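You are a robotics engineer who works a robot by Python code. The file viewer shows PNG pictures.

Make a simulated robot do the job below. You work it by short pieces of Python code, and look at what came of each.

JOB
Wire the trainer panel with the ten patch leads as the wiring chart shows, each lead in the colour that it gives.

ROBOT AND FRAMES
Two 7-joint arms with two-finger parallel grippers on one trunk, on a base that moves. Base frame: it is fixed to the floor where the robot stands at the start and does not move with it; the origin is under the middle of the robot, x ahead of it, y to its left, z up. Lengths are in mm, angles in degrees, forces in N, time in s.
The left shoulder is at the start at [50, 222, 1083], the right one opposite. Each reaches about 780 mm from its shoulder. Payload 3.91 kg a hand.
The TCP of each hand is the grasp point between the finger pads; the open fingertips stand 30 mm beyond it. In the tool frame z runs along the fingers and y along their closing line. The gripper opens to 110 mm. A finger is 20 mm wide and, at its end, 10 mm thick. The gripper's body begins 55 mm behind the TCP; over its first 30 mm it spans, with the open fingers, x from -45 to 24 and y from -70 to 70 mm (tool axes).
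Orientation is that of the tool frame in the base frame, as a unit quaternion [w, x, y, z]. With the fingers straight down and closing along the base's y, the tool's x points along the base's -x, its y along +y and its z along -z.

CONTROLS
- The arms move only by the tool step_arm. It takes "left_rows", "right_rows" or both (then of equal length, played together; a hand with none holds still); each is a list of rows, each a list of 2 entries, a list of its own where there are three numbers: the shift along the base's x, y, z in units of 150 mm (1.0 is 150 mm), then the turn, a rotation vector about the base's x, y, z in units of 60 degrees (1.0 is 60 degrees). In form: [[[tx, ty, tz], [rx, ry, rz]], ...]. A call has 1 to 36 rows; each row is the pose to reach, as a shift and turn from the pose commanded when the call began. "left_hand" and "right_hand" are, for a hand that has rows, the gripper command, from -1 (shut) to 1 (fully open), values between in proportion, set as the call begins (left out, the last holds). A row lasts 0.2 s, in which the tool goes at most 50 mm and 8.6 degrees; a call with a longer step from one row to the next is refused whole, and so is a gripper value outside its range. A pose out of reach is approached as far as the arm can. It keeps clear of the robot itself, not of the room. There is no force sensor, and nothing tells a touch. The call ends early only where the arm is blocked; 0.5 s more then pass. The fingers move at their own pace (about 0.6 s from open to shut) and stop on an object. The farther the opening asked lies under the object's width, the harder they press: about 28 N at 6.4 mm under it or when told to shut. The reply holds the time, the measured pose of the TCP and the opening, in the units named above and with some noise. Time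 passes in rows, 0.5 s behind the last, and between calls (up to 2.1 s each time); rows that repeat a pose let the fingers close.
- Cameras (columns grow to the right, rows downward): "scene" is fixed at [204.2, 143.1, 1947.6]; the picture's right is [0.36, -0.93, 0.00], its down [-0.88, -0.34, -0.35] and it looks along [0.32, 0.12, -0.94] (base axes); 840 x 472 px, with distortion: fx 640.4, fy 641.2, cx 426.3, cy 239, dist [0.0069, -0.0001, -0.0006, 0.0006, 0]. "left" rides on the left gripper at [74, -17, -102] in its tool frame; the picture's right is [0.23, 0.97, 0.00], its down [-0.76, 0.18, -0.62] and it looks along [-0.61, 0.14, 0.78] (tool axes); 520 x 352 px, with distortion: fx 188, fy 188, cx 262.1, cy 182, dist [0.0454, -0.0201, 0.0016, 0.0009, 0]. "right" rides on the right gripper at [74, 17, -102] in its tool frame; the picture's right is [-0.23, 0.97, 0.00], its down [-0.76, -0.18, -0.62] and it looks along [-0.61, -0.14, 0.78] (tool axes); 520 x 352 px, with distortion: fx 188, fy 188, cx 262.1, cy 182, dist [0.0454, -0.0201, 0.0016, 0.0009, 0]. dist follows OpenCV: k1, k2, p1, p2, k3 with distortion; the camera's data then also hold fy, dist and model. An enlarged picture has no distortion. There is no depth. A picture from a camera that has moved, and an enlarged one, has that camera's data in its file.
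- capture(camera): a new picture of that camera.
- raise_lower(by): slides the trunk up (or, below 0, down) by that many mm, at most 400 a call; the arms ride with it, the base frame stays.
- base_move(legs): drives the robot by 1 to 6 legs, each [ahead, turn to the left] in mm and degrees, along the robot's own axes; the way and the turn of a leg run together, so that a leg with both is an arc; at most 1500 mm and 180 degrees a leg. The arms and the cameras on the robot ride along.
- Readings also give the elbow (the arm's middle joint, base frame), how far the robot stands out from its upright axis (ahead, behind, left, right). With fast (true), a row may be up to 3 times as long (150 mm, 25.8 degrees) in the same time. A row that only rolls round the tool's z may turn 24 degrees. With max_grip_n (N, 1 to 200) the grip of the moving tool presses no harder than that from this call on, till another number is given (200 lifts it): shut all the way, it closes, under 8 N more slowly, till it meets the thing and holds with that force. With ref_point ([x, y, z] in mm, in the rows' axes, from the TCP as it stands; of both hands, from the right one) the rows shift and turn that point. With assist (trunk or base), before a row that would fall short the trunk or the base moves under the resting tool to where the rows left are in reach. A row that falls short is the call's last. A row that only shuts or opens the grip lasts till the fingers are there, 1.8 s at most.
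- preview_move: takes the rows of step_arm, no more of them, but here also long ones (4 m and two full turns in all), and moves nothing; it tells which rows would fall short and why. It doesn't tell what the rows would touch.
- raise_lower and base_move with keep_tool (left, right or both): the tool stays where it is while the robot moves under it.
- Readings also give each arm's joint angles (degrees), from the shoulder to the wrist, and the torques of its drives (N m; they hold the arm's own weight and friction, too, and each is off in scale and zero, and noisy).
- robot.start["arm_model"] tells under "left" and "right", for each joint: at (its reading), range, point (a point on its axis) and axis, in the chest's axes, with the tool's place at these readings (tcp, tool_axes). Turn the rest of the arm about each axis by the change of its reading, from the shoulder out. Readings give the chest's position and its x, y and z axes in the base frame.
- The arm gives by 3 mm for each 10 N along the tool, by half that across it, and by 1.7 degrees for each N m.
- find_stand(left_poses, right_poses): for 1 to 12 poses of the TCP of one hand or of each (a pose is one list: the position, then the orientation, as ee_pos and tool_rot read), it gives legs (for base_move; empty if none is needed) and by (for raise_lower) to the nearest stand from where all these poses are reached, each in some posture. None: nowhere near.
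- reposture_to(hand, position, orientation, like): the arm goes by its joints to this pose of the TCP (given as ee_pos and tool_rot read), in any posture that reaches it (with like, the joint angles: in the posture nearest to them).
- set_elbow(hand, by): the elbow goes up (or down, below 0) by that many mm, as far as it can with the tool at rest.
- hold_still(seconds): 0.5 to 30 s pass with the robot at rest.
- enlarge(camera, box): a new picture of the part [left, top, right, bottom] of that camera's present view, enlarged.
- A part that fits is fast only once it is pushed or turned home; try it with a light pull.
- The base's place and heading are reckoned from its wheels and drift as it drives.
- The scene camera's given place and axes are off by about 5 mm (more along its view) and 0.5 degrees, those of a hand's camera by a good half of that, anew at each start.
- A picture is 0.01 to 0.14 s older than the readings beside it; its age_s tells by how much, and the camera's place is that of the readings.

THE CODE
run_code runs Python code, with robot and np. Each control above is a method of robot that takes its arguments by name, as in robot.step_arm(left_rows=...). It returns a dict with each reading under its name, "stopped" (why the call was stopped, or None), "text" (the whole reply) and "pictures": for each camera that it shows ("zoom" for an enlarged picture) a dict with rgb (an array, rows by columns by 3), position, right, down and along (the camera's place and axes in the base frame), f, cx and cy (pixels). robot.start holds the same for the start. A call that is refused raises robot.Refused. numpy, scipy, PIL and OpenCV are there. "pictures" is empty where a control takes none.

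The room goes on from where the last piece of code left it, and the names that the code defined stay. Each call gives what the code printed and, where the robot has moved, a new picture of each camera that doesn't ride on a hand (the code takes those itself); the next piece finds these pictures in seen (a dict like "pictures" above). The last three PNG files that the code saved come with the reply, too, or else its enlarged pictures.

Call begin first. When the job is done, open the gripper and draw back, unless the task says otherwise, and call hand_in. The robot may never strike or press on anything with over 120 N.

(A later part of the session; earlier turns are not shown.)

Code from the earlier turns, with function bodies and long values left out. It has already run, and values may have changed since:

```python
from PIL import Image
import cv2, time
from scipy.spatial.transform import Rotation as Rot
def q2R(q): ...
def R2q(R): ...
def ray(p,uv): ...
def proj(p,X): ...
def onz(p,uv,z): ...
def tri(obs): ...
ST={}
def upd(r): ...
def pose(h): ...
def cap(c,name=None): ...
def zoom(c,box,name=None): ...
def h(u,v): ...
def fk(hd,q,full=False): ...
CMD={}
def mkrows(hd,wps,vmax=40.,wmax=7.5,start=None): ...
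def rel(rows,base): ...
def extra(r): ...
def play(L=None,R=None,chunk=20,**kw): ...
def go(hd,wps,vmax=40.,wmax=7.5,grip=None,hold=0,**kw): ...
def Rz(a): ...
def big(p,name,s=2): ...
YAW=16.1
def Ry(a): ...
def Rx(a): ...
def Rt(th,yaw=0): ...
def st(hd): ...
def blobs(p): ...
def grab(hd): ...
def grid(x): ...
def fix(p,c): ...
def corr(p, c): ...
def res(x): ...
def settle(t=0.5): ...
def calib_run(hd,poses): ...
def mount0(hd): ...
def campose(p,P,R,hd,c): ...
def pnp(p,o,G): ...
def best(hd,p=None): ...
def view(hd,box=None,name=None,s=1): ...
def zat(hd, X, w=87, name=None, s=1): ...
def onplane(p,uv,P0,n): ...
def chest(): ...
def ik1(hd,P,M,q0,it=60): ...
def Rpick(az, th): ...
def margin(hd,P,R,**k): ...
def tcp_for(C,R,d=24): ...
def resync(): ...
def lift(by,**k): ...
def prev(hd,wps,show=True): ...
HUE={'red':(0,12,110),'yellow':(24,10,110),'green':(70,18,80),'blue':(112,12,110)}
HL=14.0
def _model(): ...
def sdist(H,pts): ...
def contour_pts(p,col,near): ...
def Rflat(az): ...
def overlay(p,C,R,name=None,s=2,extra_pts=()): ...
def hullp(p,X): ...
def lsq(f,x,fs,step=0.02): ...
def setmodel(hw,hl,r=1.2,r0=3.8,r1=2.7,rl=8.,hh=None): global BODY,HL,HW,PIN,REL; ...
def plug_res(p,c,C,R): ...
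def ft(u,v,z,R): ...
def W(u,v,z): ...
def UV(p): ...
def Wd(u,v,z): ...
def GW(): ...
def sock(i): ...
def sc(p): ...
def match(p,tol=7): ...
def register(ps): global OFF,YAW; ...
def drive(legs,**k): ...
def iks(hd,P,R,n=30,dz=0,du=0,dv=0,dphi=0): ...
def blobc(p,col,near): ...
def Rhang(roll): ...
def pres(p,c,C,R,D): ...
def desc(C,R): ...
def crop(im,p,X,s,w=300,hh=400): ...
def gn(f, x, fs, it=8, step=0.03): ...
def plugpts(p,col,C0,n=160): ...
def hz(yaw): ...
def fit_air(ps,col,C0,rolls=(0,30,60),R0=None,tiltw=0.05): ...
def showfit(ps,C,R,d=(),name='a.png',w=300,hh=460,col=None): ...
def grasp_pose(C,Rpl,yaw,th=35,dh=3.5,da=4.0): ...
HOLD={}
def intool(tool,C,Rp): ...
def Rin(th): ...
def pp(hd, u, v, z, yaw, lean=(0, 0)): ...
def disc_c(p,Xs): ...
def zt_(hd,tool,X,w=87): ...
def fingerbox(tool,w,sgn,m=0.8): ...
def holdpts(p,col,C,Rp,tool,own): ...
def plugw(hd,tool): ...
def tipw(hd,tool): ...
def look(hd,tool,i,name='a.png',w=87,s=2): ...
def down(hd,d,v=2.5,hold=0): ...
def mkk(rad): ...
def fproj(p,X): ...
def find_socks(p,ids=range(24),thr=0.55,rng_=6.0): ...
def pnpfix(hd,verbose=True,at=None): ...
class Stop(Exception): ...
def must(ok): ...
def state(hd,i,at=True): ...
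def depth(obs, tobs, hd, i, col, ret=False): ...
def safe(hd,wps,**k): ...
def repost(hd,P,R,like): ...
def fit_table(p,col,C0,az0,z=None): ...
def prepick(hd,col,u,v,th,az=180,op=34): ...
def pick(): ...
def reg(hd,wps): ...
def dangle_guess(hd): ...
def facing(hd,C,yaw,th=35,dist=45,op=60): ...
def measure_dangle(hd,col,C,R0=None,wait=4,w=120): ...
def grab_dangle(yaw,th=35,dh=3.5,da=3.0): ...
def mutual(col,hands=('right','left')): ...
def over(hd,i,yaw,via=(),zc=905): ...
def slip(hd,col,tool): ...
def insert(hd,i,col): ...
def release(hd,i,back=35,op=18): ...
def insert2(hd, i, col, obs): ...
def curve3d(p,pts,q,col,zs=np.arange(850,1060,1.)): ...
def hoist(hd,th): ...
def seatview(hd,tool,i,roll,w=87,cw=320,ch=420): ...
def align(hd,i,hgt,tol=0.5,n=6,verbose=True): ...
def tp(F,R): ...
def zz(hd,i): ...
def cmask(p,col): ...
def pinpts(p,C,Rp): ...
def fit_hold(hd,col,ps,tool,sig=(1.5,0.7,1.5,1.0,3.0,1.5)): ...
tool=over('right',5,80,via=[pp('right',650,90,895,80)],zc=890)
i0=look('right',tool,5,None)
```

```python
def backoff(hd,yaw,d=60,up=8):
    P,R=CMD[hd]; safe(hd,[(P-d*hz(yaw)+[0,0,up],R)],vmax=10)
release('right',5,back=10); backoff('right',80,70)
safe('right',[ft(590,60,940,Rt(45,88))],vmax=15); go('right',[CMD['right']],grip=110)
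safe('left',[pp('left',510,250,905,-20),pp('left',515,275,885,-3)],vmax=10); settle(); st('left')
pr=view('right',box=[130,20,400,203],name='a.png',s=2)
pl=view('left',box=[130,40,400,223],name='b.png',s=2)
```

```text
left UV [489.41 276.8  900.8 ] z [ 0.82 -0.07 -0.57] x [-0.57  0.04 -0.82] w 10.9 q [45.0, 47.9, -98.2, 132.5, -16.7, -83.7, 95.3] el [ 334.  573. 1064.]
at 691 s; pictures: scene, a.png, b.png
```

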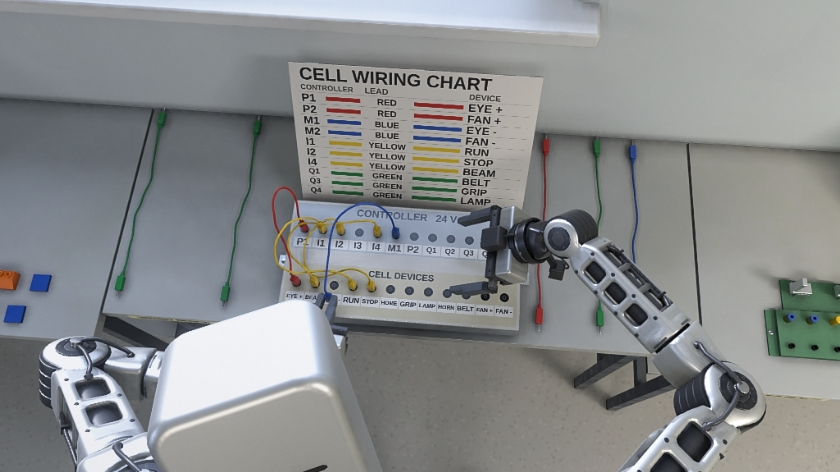

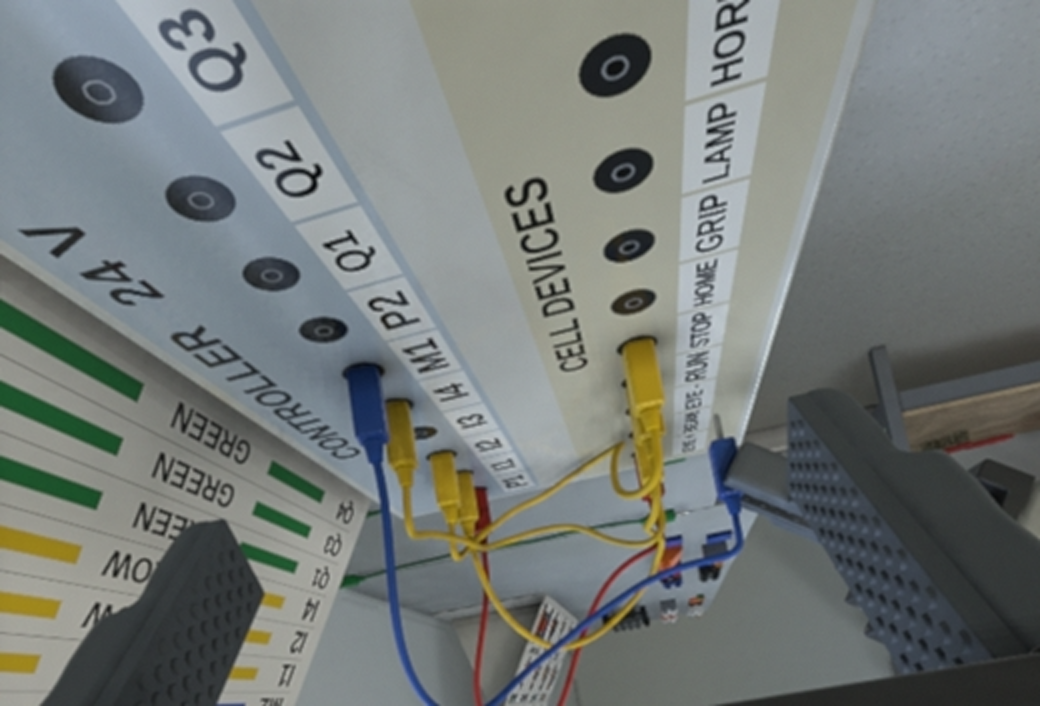

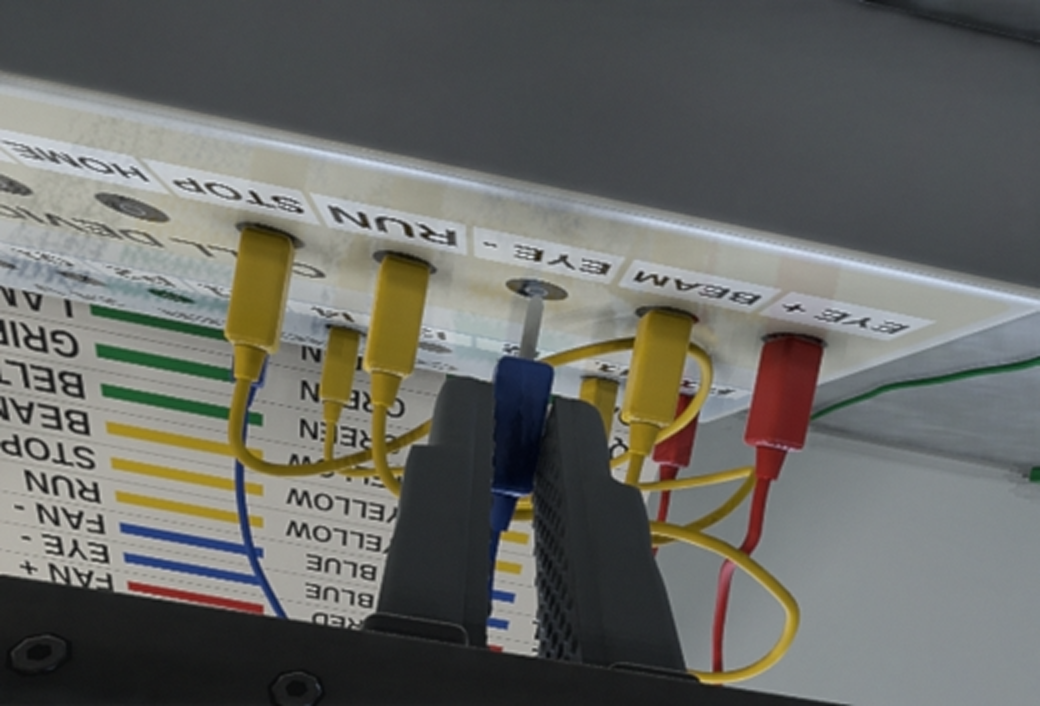

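```python
s0=sock(14)
safe('left',[pp('left',520,s0[1],880,-1),pp('left',s0[0],s0[1],879,-1)],vmax=6); settle()
tool=align('left',14,3.5); i0=look('left',tool,14,None)
tr=pnpfix('right',at=GW()[16]); C,Rp=plugw('left',tool); p=zt_('right',tr,C,87)
Image.fromarray(np.hstack([i0,crop(overlay(p,C,Rp,extra_pts=[GW()[14]]),p,C,2,420,560)])).save('a.png')
```

```text
pnp left [[12, 13, 14, 15, 16], [1, 3, 4, 12, 13, 14, 15, 16], [3, 14]] [-0.12 -0.43  0.12  0.14  0.01 -0.08] rms 0.25
  err [[-0.28, -0.02, -3.12], [0.5, -0.19, 0.14], [-0.59, -0.28, -0.02], [-0.43, -0.18, 0.14]] tilt [-0.22 -0.04]
pnp right [[5, 6, 7, 8, 9, 17, 18, 19, 20], [2, 5, 6, 7, 16, 17, 18, 19], [16, 17, 18]] [-0.89  1.15  0.5  -0.06 -0.15 -0.14] rms 0.19
at 697 s; pictures: scene, a.png
```

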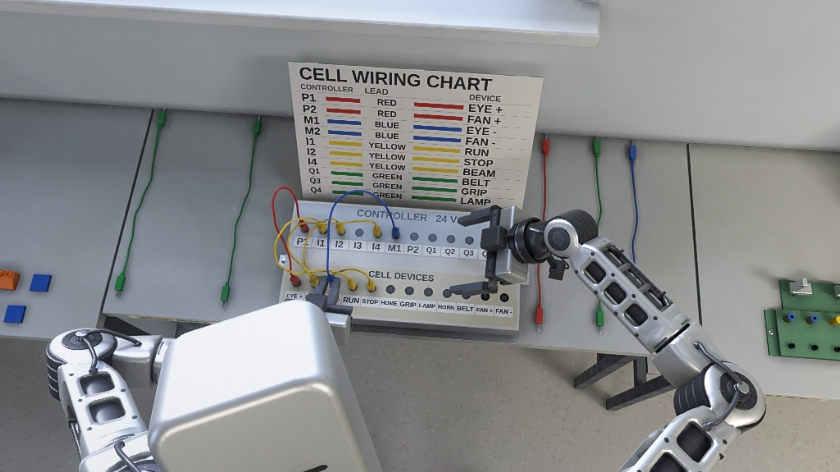

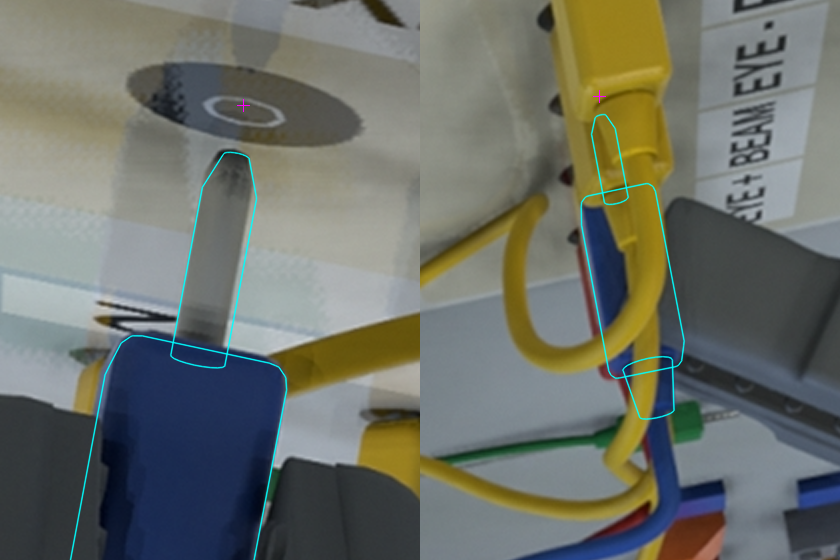

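```python
def insert(hd,i,col):
    def stt():
        tool=pnpfix(hd,False,at=GW()[i]); T,a=tipw(hd,tool); return tool,Rz(-YAW).apply(T-GW()[i])
    tool,e=stt(); z0=CMD[hd][0][2]-e[2]; s0=slip(hd,col,tool); m0=(pose(hd)[0]-CMD[hd][0])[2]; i0=look(hd,tool,i,None)[:480,50:370]
    def to(d,v=2.5):
        P,R=CMD[hd]; must(go(hd,[(np.r_[P[:2],z0-d],R)],vmax=v)); settle(); tool,e=stt(); s=slip(hd,col,tool)-s0
        print('cmd',d,'tip',e,'by readings %.1f'%(d-((pose(hd)[0]-CMD[hd][0])[2]-m0)),'slip %.1f'%s); return tool,-e[2],s
    tool,d,s=to(4.5); ims=[i0,look(hd,tool,i,None)[:480,50:370]]
    if d<2.0 or s<-1.0:
        Image.fromarray(np.hstack(ims)).save('a.png'); to(-3); raise Stop('did not enter')
    tool,d,s=to(11)
    if d<6 or s<-1.2: look(hd,tool,i); raise Stop('stuck')
    tool,d1,s=to(18); tool,d2,s=to(20); tool,d3,s=to(12.5); tool,d4,s=to(18.5); ims.append(look(hd,tool,i,None)[:480,50:370])
    P,R=CMD[hd]; must(go(hd,[(np.r_[P[:2],z0-14.5],R)],vmax=2.5))
    Image.fromarray(np.hstack(ims)).save('a.png'); return d4
d=insert('left',14,'blue')
```

```text
cmd 4.5 tip [ 0.04  0.26 -4.01] by readings 3.8 slip 0.0
cmd 11 tip [ 0.07  0.26 -7.92] by readings 7.1 slip -0.0
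cmd 18 tip [  0.04   0.27 -13.41] by readings 12.7 slip 0.8
cmd 20 tip [  0.12   0.25 -13.42] by readings 12.9 slip 0.7
cmd 12.5 tip [  0.1    0.24 -13.44] by readings 12.4 slip 0.8
cmd 18.5 tip [  0.17   0.23 -13.46] by readings 12.7 slip 0.8
at 705 s; pictures: scene, a.png
```

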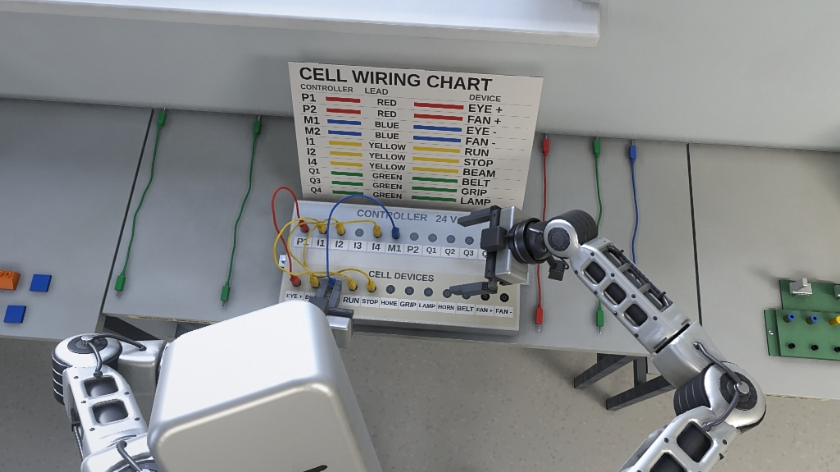

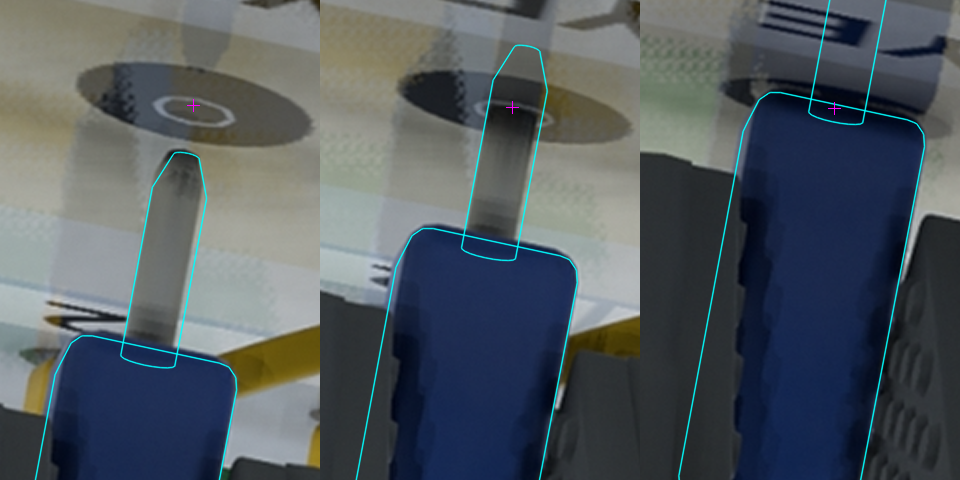

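```python
release('left',14,back=8,op=17); backoff('left',-1,28,3)
safe('left',[ft(495,275,890,Rt(28,-5))],vmax=10); go('left',[CMD['left']],grip=110,hold=3); settle()
tl=pnpfix('left',at=GW()[14])
Image.fromarray(np.hstack([seatview('left',tl,i,r,100,220,440) for i,r in((16,-8),(15,-15),(14,-1),(13,-3),(12,-15))])).save('a.png')
for i,yaw in((22,-20),(21,-10),(23,-15)):
    s0=sock(i); prev('left',[ft(490,100,920,Rt(35,-30)),ft(500,s0[1],900,Rt(35,yaw)),ft(s0[0],s0[1],890,Rt(35,yaw)),ft(s0[0],s0[1],850,Rt(35,yaw))])
```

```text
pnp left [[12, 13, 14, 15, 16, 18, 19], [1, 3, 4, 5, 12, 13, 14, 15, 16], [13, 14, 15]] [-0.44 -0.66 -0.38 -0.1  -0.15 -0.03] rms 0.2
every row is in reach
every row is in reach
every row is in reach
at 712 s; pictures: scene, a.png
```

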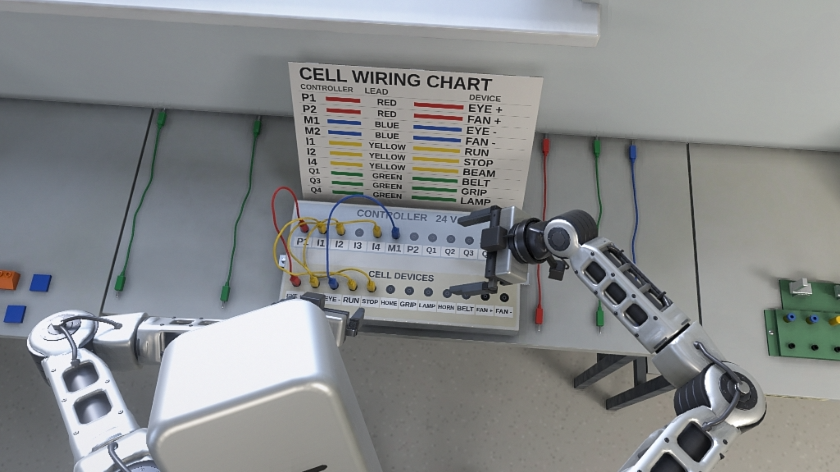

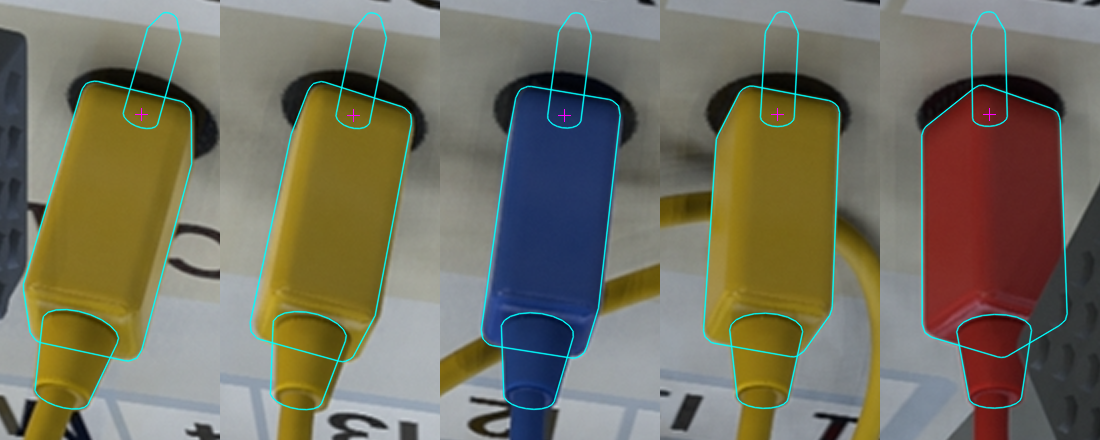

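```python
safe('left',[ft(480,240,930,Rt(25,-20)),ft(490,200,1150,Rt(30,-35))],grip=60)
safe('right',[ft(560,-60,1020,Rt(25,50)),ft(490,-120,1030,Rt(10,0))],grip=30)
lift(-60); drive([[55,0]])
prepick('right','red',533,-99,50,op=26)
```

```text
base [ 174.62  147.93 1157.  ] -1.7841538684037186
[534.46 -98.68 806.82] 179.8052800013138 0.9157303370786517
right UV [550.74 -96.7  854.6 ] z [-0.64 -0.   -0.77] x [-0.77  0.    0.64] w 25.5 q [74.8, 39.1, -96.1, 78.0, 106.0, -103.9, 38.5] el [ 448. -252. 1095.]
at 725 s; pictures: scene, a.png
```

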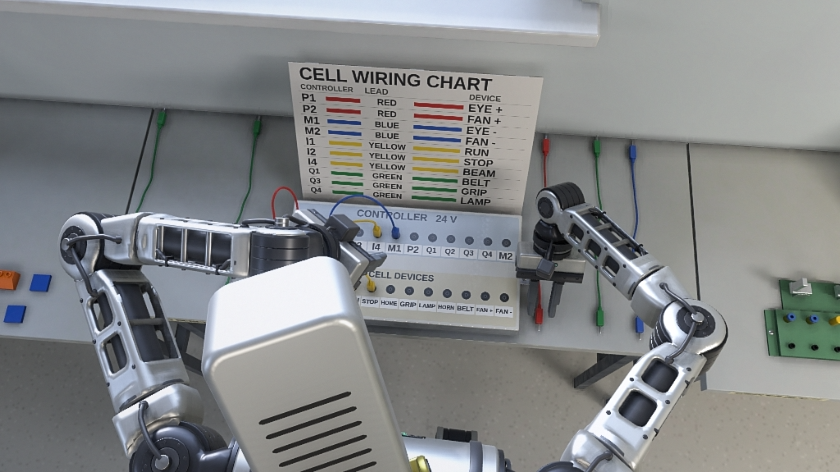

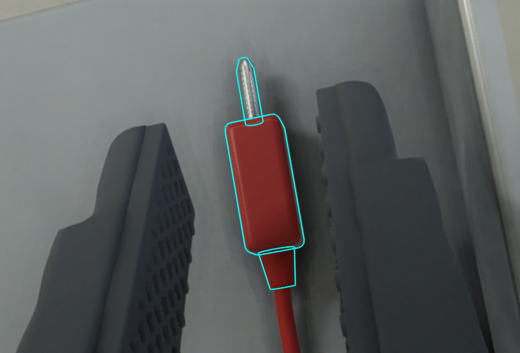

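```python
pick(); hoist('right',50)
drive([[-55,0]])
safe('right',[ft(570,-50,1220,Rt(50,25)),ft(565,15,1210,Rt(50,40))],vmax=14,wmax=3)
safe('left',[ft(500,130,1070,Rt(28,-40))],grip=60)
reg('left',[ft(520,110,980,Rt(25,-40)),ft(540,90,960,Rt(15,-40))])
Ce=dangle_guess('right'); facing('left',Ce,-48); st('left')
measure_dangle('left','red',Ce)
```

```text
before closing [-0.38  0.5  30.65] 0.1238031013715215 0.8870056497175142
width 10.8
base [ 119.42  148.23 1155.  ] -1.5841538684037193
register [14, 13] [0.2  1.01 0.11] 0.32 OFF [0.53 0.67 0.  ] YAW 16.29
left UV [553.85  85.7  963.9 ] z [ 0.38 -0.43 -0.82] x [-0.55  0.61 -0.57] w 60.3 q [74.5, 21.6, -80.8, 110.2, 54.5, -71.3, 42.5] el [ 451.  452. 1084.]
swing mm 0.037305182950972765
C [596.12  38.34 940.24] axis [ 0.01 -0.01 -1.  ] roll 85.9 (0.29, 0.95) [-1.    0.5  -1.01]
at 756 s; pictures: scene, a.png
```

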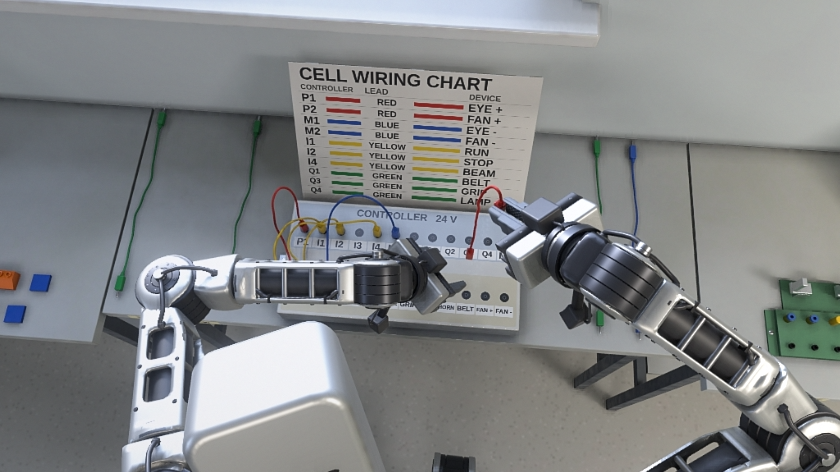

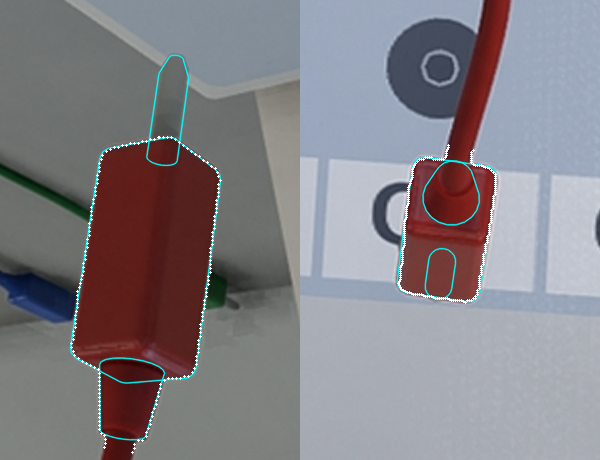

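```python
safe('right',[ft(592,0,1210,Rt(50,85))],vmax=4,wmax=3)
measure_dangle('left','red',dangle_guess('right'),wait=5)
```

```text
swing mm 0.006604882167143925
C [596.27  38.2  940.14] axis [ 0.01 -0.01 -1.  ] roll 86.2 (0.27, 0.96) [-1.12  0.64 -1.01]
at 766 s; pictures: scene, a.png
```

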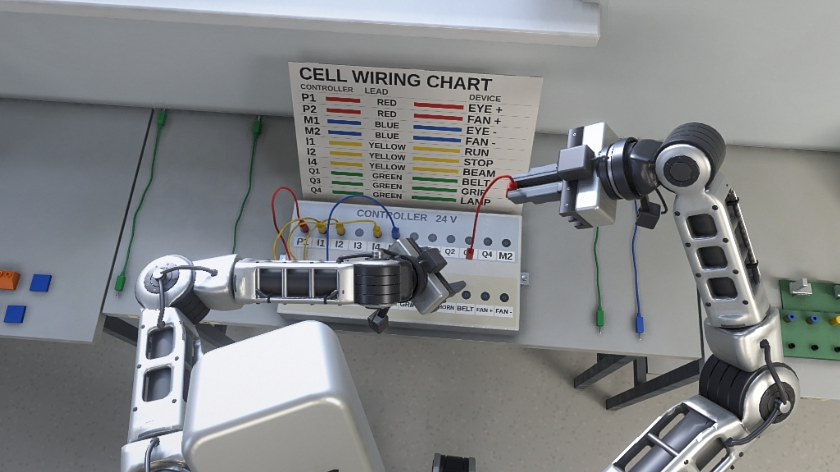

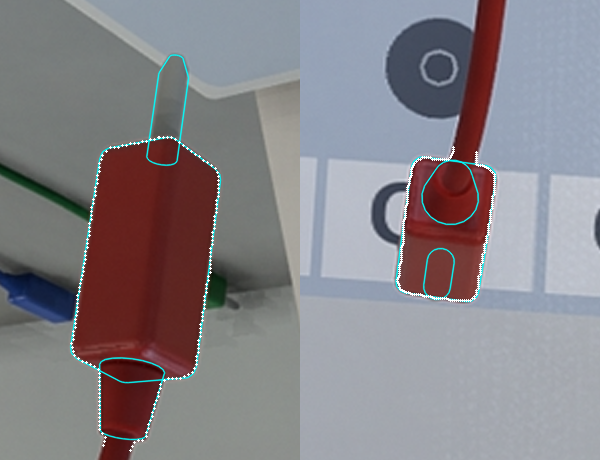

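```python
safe('right',[ft(592,15,1215,Rt(50,85))],vmax=8)
Ce=dangle_guess('right'); facing('left',Ce,-8); st('left')
measure_dangle('left','red',Ce,wait=4)
```

```text
left UV [534.39  64.4  968.7 ] z [ 0.57 -0.08 -0.82] x [-0.81  0.11 -0.57] w 60.3 q [72.6, 4.0, -81.3, 105.9, 39.4, -100.8, 85.7] el [ 463.  360. 1074.]
swing mm 0.027577271623049418
C [593.09  50.37 944.51] axis [ 0.02 -0.01 -1.  ] roll 86.4 (0.38, 0.9) [ 0.9   0.52 -0.12]
at 774 s; pictures: scene, a.png
```

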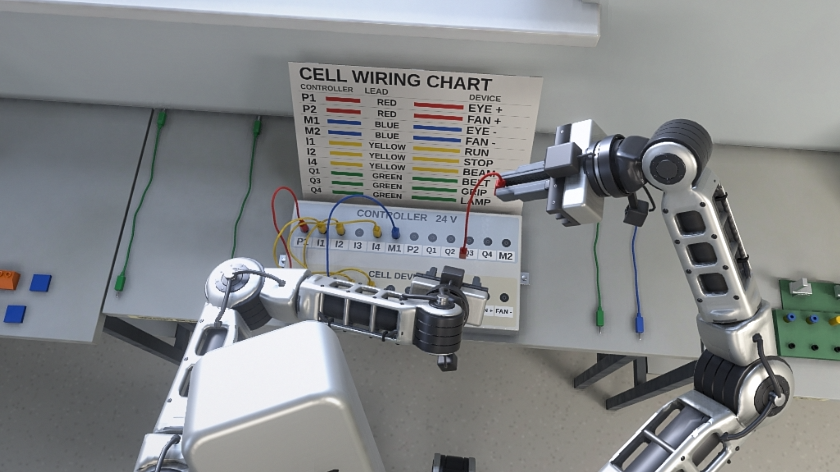

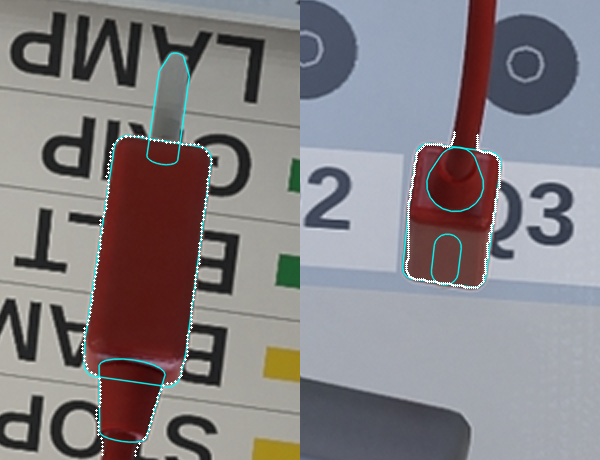

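```python
grab_dangle(-4)
safe('right',[pp('right',600,-10,1100,70)],vmax=20)
safe('left',[pp('left',590,100,905,-33)],vmax=15)
safe('right',[pp('right',615,5,905,55)],vmax=20)
mutual('red')
```

```text
C [595.58  50.38 943.76] axis [ 0.01 -0.01 -1.  ] roll 86.4 (0.84, 0.84) [4.84 1.26 1.73]
width 10.9
pnp left [[3, 4, 5, 6, 7, 9, 10, 17, 18, 19, 20, 21, 22, 23], [6, 7, 9, 10, 11, 20, 21], [7, 9]] [-1.04  0.04  0.05  0.04 -0.03  0.  ] rms 0.22
pnp right [[8, 9, 10, 11, 19, 20, 21, 22], [3, 4, 5, 6, 7, 8, 9, 10, 11, 21], [7, 8, 9, 10]] [-0.22  0.65 -0.36 -0.22  0.23 -0.04] rms 0.2
hold right n [132, 183] dx [-0.25  0.33  0.71  0.57 -0.07  0.16] inl 0.88 pin [[0.35, -0.0], [-0.05, -0.15]]
    [-0.62  0.83 31.36]
hold left n [67, 107] dx [ 0.27 -0.16 -1.33  0.21  1.29 -0.06] inl 0.93 pin [[0.1, 0.45], [-0.1, -0.0]]
    [ 1.41  0.44 25.01]
at 785 s; pictures: scene, a.png
```

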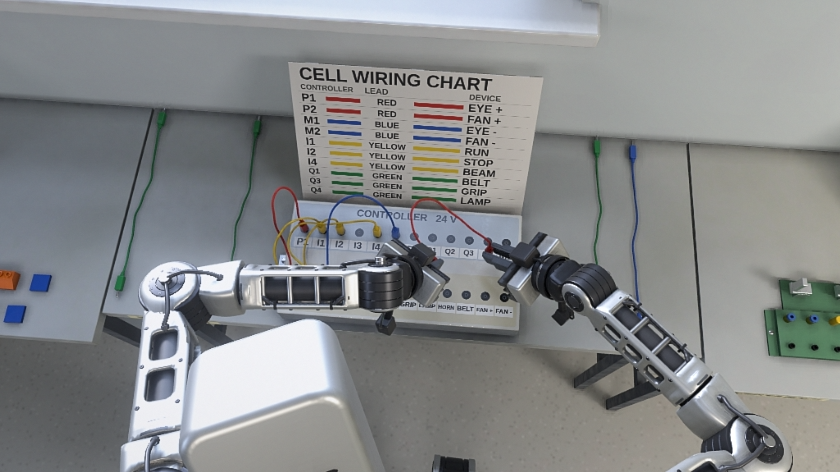

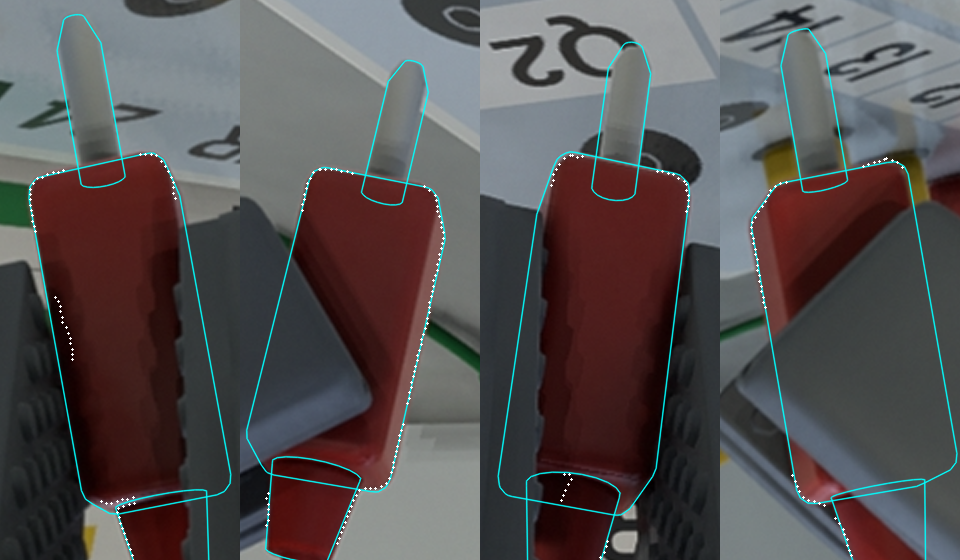

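```python
safe('left',[pp('left',495,115,930,-30)],vmax=15)
tool=over('right',6,80,via=[pp('right',650,70,895,80)],zc=890)
d=insert('right',6,'red')
```

```text
right UV [650.66 116.79 897.8 ] z [ 0.13  0.75 -0.65] x [-0.11 -0.64 -0.76] w 10.8 q [62.7, 28.3, -73.0, 75.2, 103.9, -50.6, -53.0] el [ 401. -206. 1045.]
pnp right [[5, 6, 7, 8, 17, 18, 19], [5, 6, 7, 8], [5, 6, 7]] [ 0.18  1.43 -0.01 -0.13  0.13 -0.01] rms 0.23
  err [[-0.68, -0.95, -1.65], [0.23, 0.4, -0.57]] tilt [ 0.23 -0.05]
cmd 4.5 tip [ 0.21  0.61 -3.92] by readings 2.6 slip 0.0
cmd 11 tip [ 0.19  0.58 -8.04] by readings 9.0 slip -0.0
cmd 18 tip [  0.18   0.57 -13.6 ] by readings 13.2 slip 1.0
cmd 20 tip [  0.18   0.44 -13.58] by readings 13.3 slip 1.0
cmd 12.5 tip [  0.15   0.52 -13.61] by readings 13.0 slip 1.2
cmd 18.5 tip [  0.18   0.51 -13.59] by readings 13.2 slip 0.9
at 800 s; pictures: scene, a.png
```

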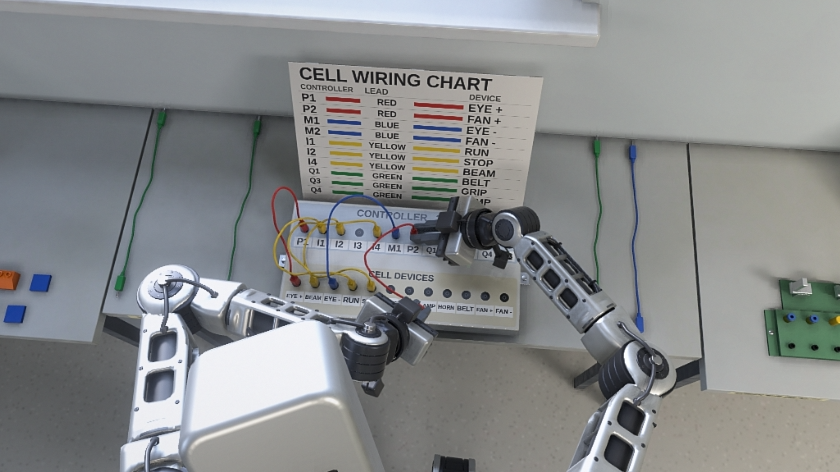

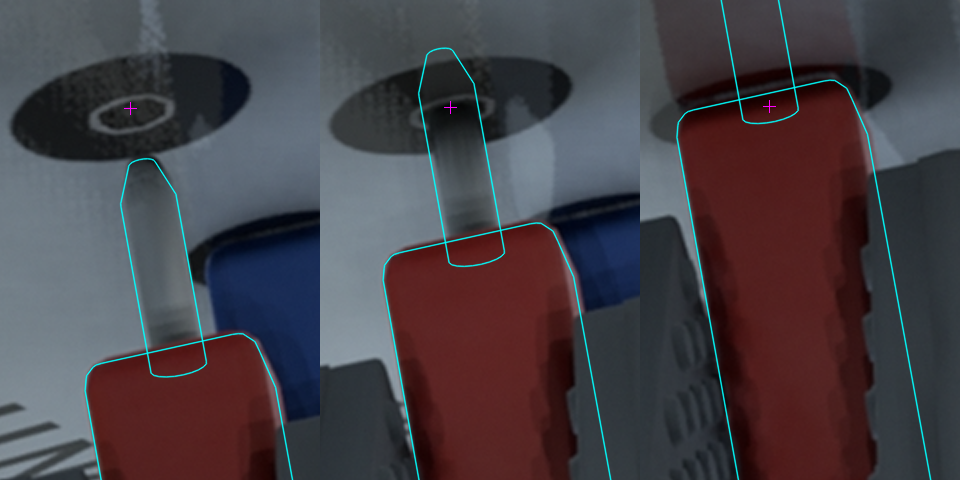

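```python
release('right',6,back=10); backoff('right',80,70)
safe('right',[ft(620,-60,920,Rt(45,85)),ft(600,-150,930,Rt(45,88))],vmax=20); go('right',[CMD['right']],grip=110)
safe('left',[pp('left',515,40,960,-20),pp('left',530,-25,955,-15)],vmax=10); settle(1)
pS=sc(zoom('scene',[340,170,540,320],'b.png'))
tool=over('left',22,-15,zc=915)
pr=view('right',box=[130,20,400,203],name='c.png',s=2)
```

```text
left UV [537.6    6.58 899.7 ] z [ 0.58 -0.15 -0.8 ] x [-0.78  0.21 -0.59] w 10.9 q [67.0, -3.6, -90.1, 92.3, 30.9, -87.6, 82.5] el [ 445.  322. 1048.]
pnp left [[17, 18, 19, 20, 21, 22, 23], [7, 8, 9, 20, 21, 22, 23], [22, 23]] [-0.66 -0.97 -0.43  0.13 -0.08  0.02] rms 0.2
  err [[0.45, -0.17, -2.16], [-0.22, -0.17, 0.9]] tilt [-0.15  0.15]
at 816 s; pictures: scene, b.png, a.png, c.png
```

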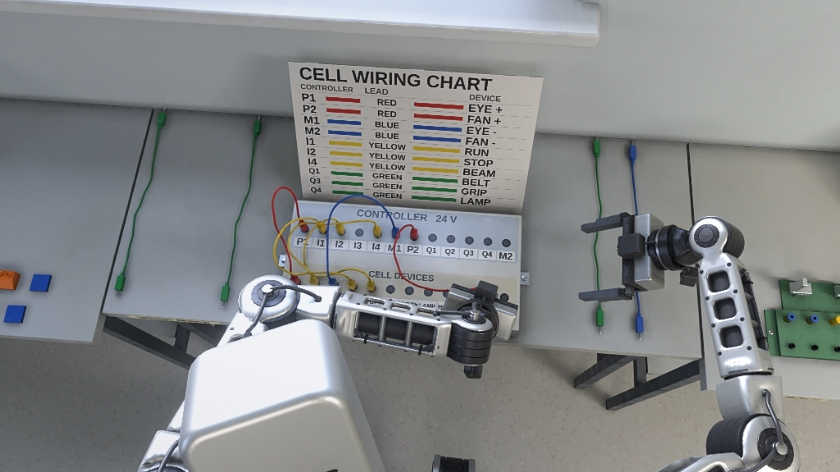

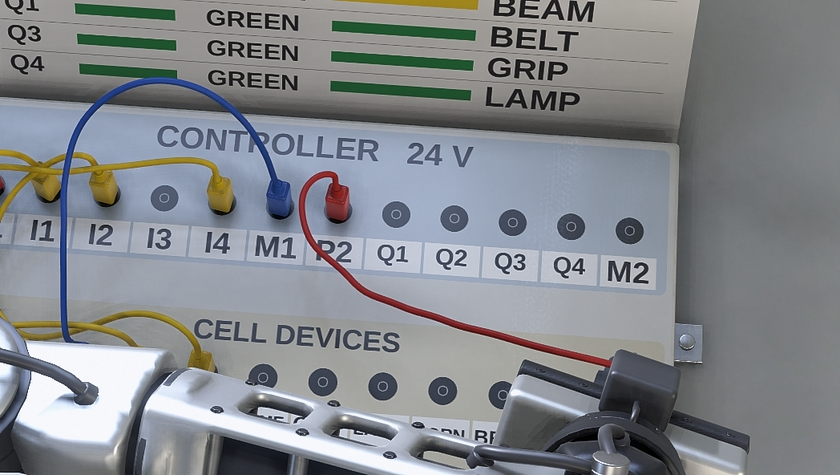

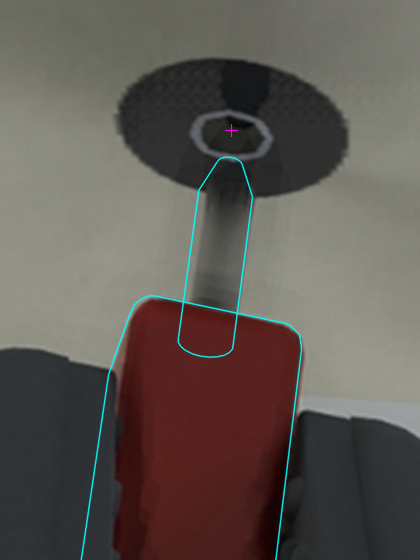

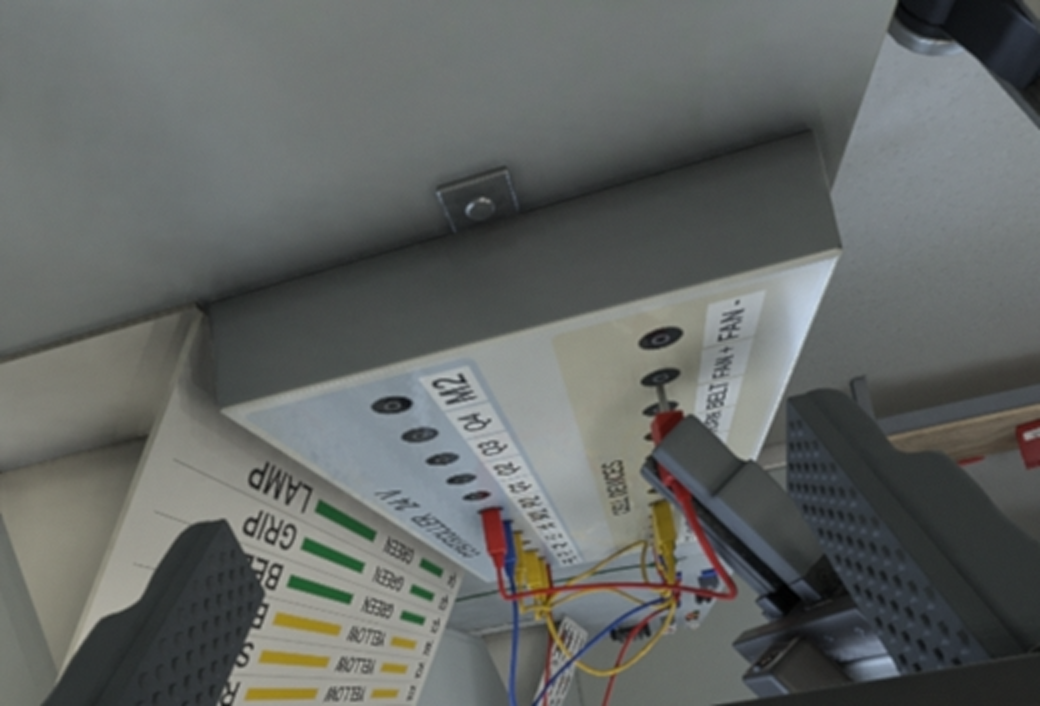

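```python
d=insert('left',22,'red')
if d>13:
    release('left',22,back=10); backoff('left',-15,45,5)
    safe('left',[ft(470,60,900,Rt(30,-20))],vmax=10); go('left',[CMD['left']],grip=110,hold=3); settle()
    pl=view('left',box=[100,30,420,246],name='b.png',s=2)
    pr=view('right',box=[130,60,400,243],name='c.png',s=2)
```

```text
cmd 4.5 tip [-0.55 -0.22 -2.68] by readings 3.3 slip 0.0
cmd 11 tip [-0.54 -0.2  -7.57] by readings 9.0 slip 0.2
cmd 18 tip [ -0.46  -0.18 -13.45] by readings 15.2 slip 0.2
cmd 20 tip [ -0.5   -0.19 -13.52] by readings 15.3 slip 1.6
cmd 12.5 tip [ -0.47  -0.12 -13.54] by readings 15.1 slip 0.2
cmd 18.5 tip [ -0.48  -0.16 -13.51] by readings 15.3 slip 1.5
at 832 s; pictures: scene, a.png, b.png, c.png
```

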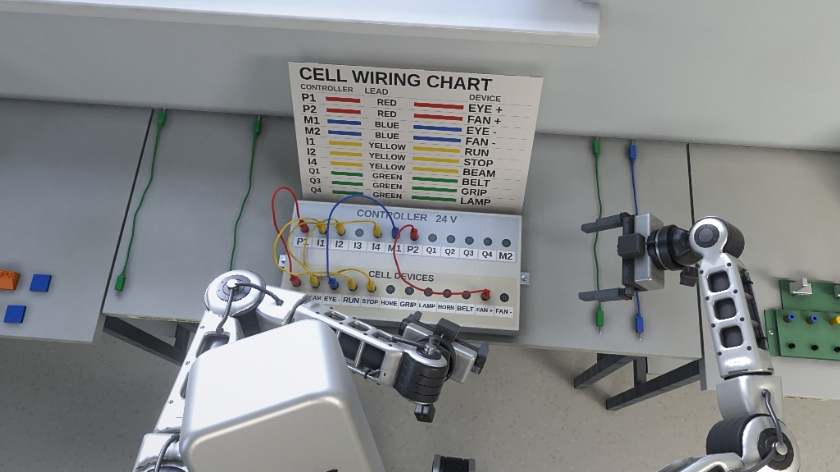

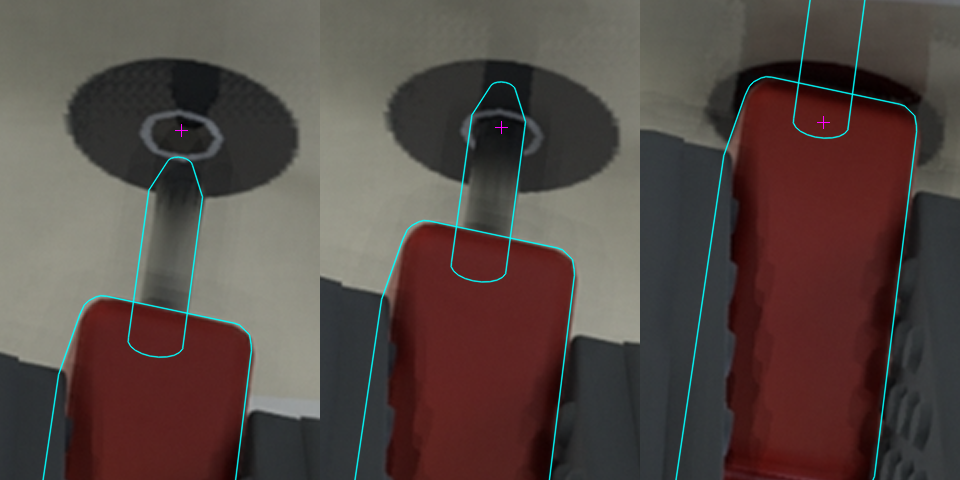

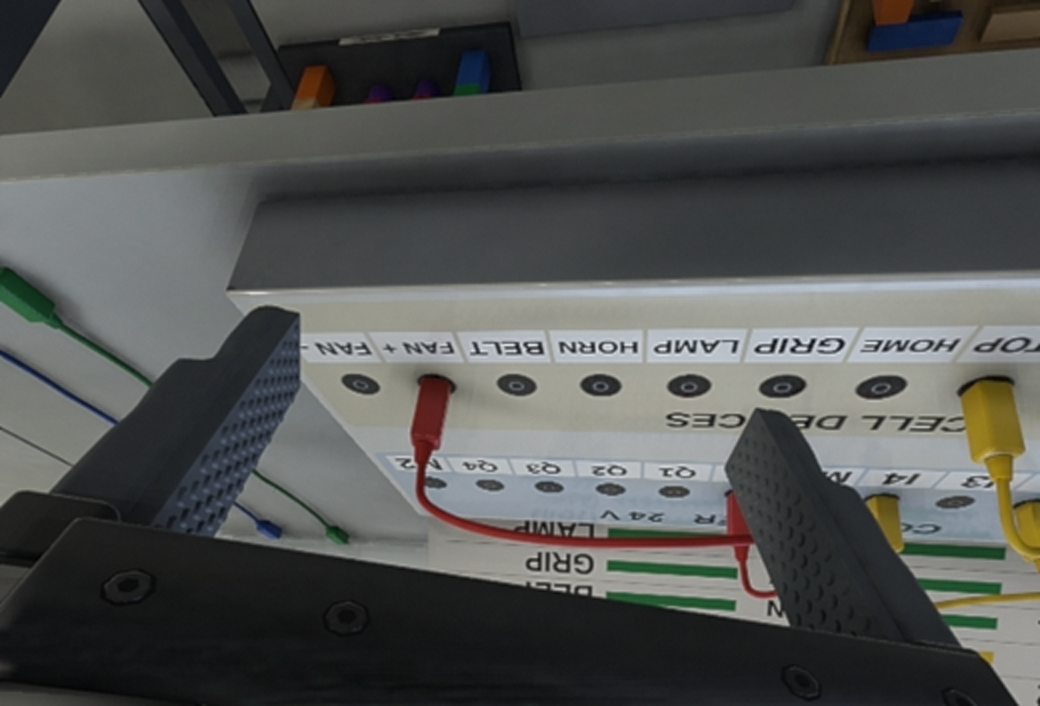

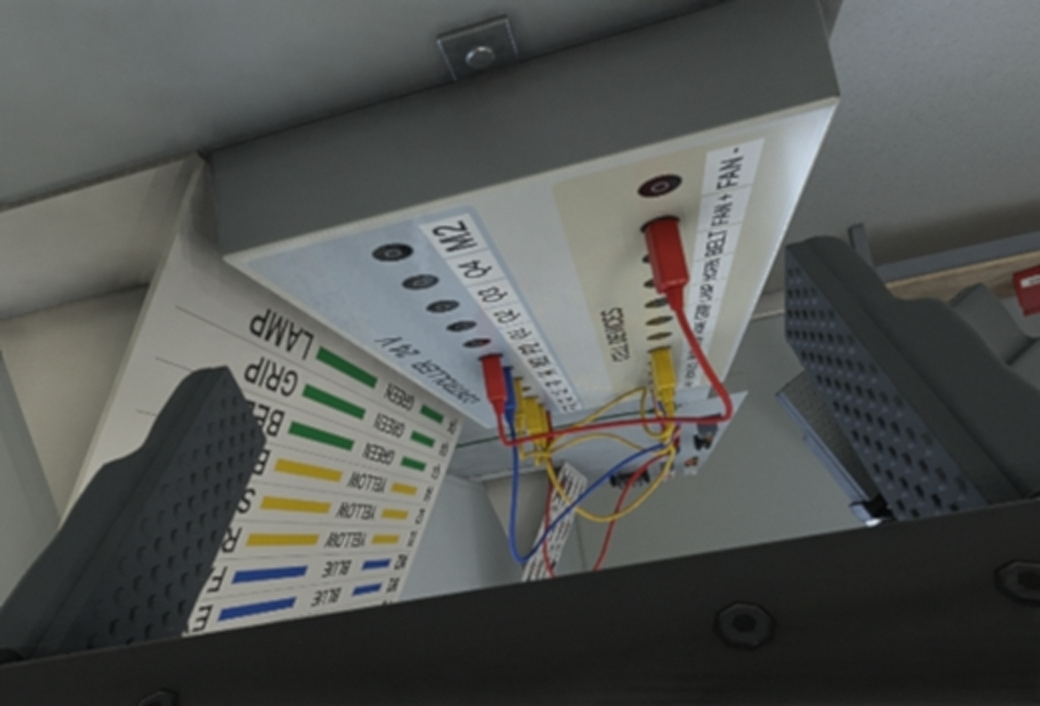

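```python
safe('left',[ft(470,100,950,Rt(28,-25)),ft(490,170,1100,Rt(30,-35))],grip=60)
safe('right',[ft(560,-180,980,Rt(25,50)),ft(490,-210,980,Rt(10,0))],grip=30)
drive([[60,0]])
prepick('right','green',538,-209,50,op=30)
```

```text
base [ 178.36  147.31 1163.2 ] -1.7913573208486575
[ 539.18 -209.37  806.71] 181.26822530444113 0.8863636363636364
right UV [ 557.98 -208.89  854.9 ] z [-0.64  0.   -0.77] x [-0.77 -0.    0.64] w 30.4 q [73.2, 47.5, -95.1, 69.2, 99.6, -107.2, 20.9] el [ 425. -290. 1102.]
at 843 s; pictures: scene, a.png
```

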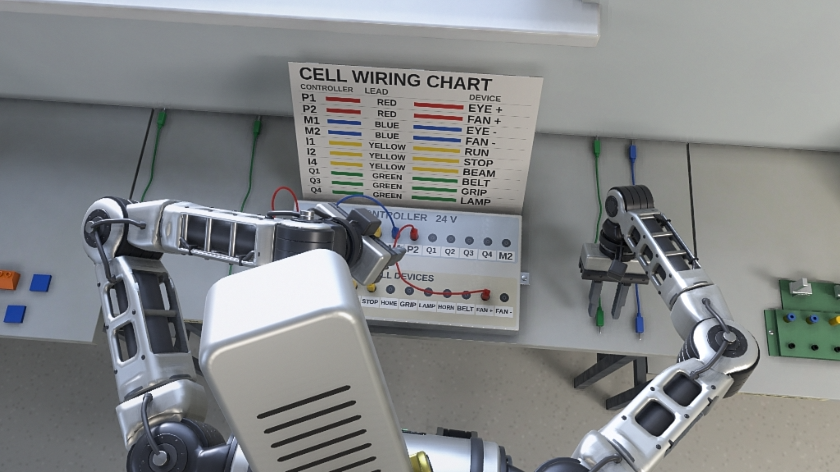

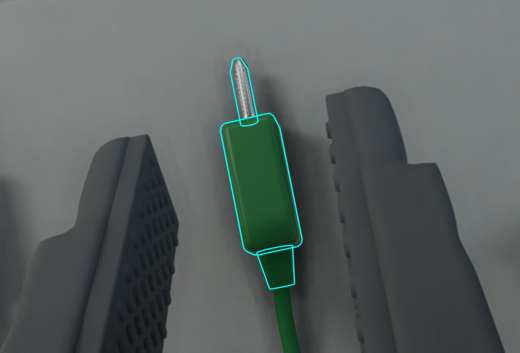

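```python
pick(); hoist('right',50)
drive([[-60,0]])
safe('right',[ft(575,-80,1250,Rt(50,25)),ft(575,0,1240,Rt(50,45))],vmax=14,wmax=3)
safe('left',[ft(500,130,1080,Rt(28,-40))],grip=60)
reg('left',[ft(530,100,1000,Rt(22,-40)),ft(550,80,980,Rt(15,-40))])
Ce=dangle_guess('right'); facing('left',Ce,-45); st('left')
measure_dangle('left','green',Ce)
```

```text
before closing [-0.26  0.51 31.16] -0.9139134974644776 0.8136645962732919
width 11.2
base [ 117.9   148.62 1167.2 ] -1.4913573208486568
register [12, 10] [-0.2   0.49 -0.  ] 0.35 OFF [0.32 1.19 0.  ] YAW 16.29
left UV [557.99  71.69 994.  ] z [ 0.41 -0.41 -0.82] x [-0.58  0.58 -0.57] w 59.5 q [75.6, 17.5, -78.0, 107.5, 54.5, -75.9, 44.9] el [ 456.  433. 1099.]
swing mm 0.05744703406811838
C [605.95  21.65 968.73] axis [ 0.01 -0.03 -1.  ] roll 90.0 (0.44, 0.9) [-2.92  1.36 -1.19]
at 875 s; pictures: scene, a.png
```

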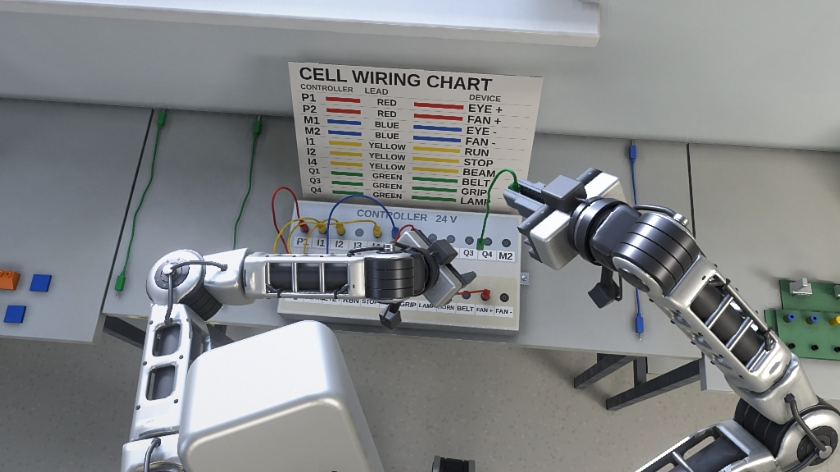

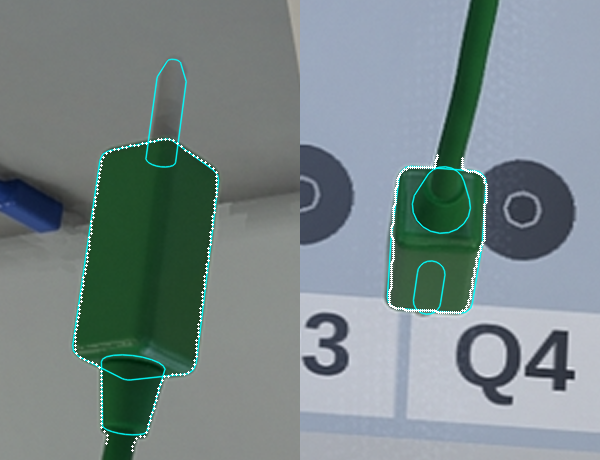

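```python
HUE['green']=(70,20,55)
safe('right',[ft(598,0,1240,Rt(50,85))],vmax=8,wmax=4)
Ce=dangle_guess('right'); facing('left',Ce,-4); st('left')
measure_dangle('left','green',Ce,wait=5)
```

```text
left UV [540.37  43.5  995.6 ] z [ 0.57 -0.04 -0.82] x [-0.82  0.05 -0.57] w 59.5 q [77.1, -1.3, -80.9, 99.6, 42.9, -102.7, 89.0] el [ 463.  333. 1099.]
swing mm 0.030340003720035383
C [602.65  34.43 970.49] axis [ 0.01 -0.02 -1.  ] roll 88.8 (0.51, 0.85) [-0.71  0.59 -0.66]
at 886 s; pictures: scene, a.png
```

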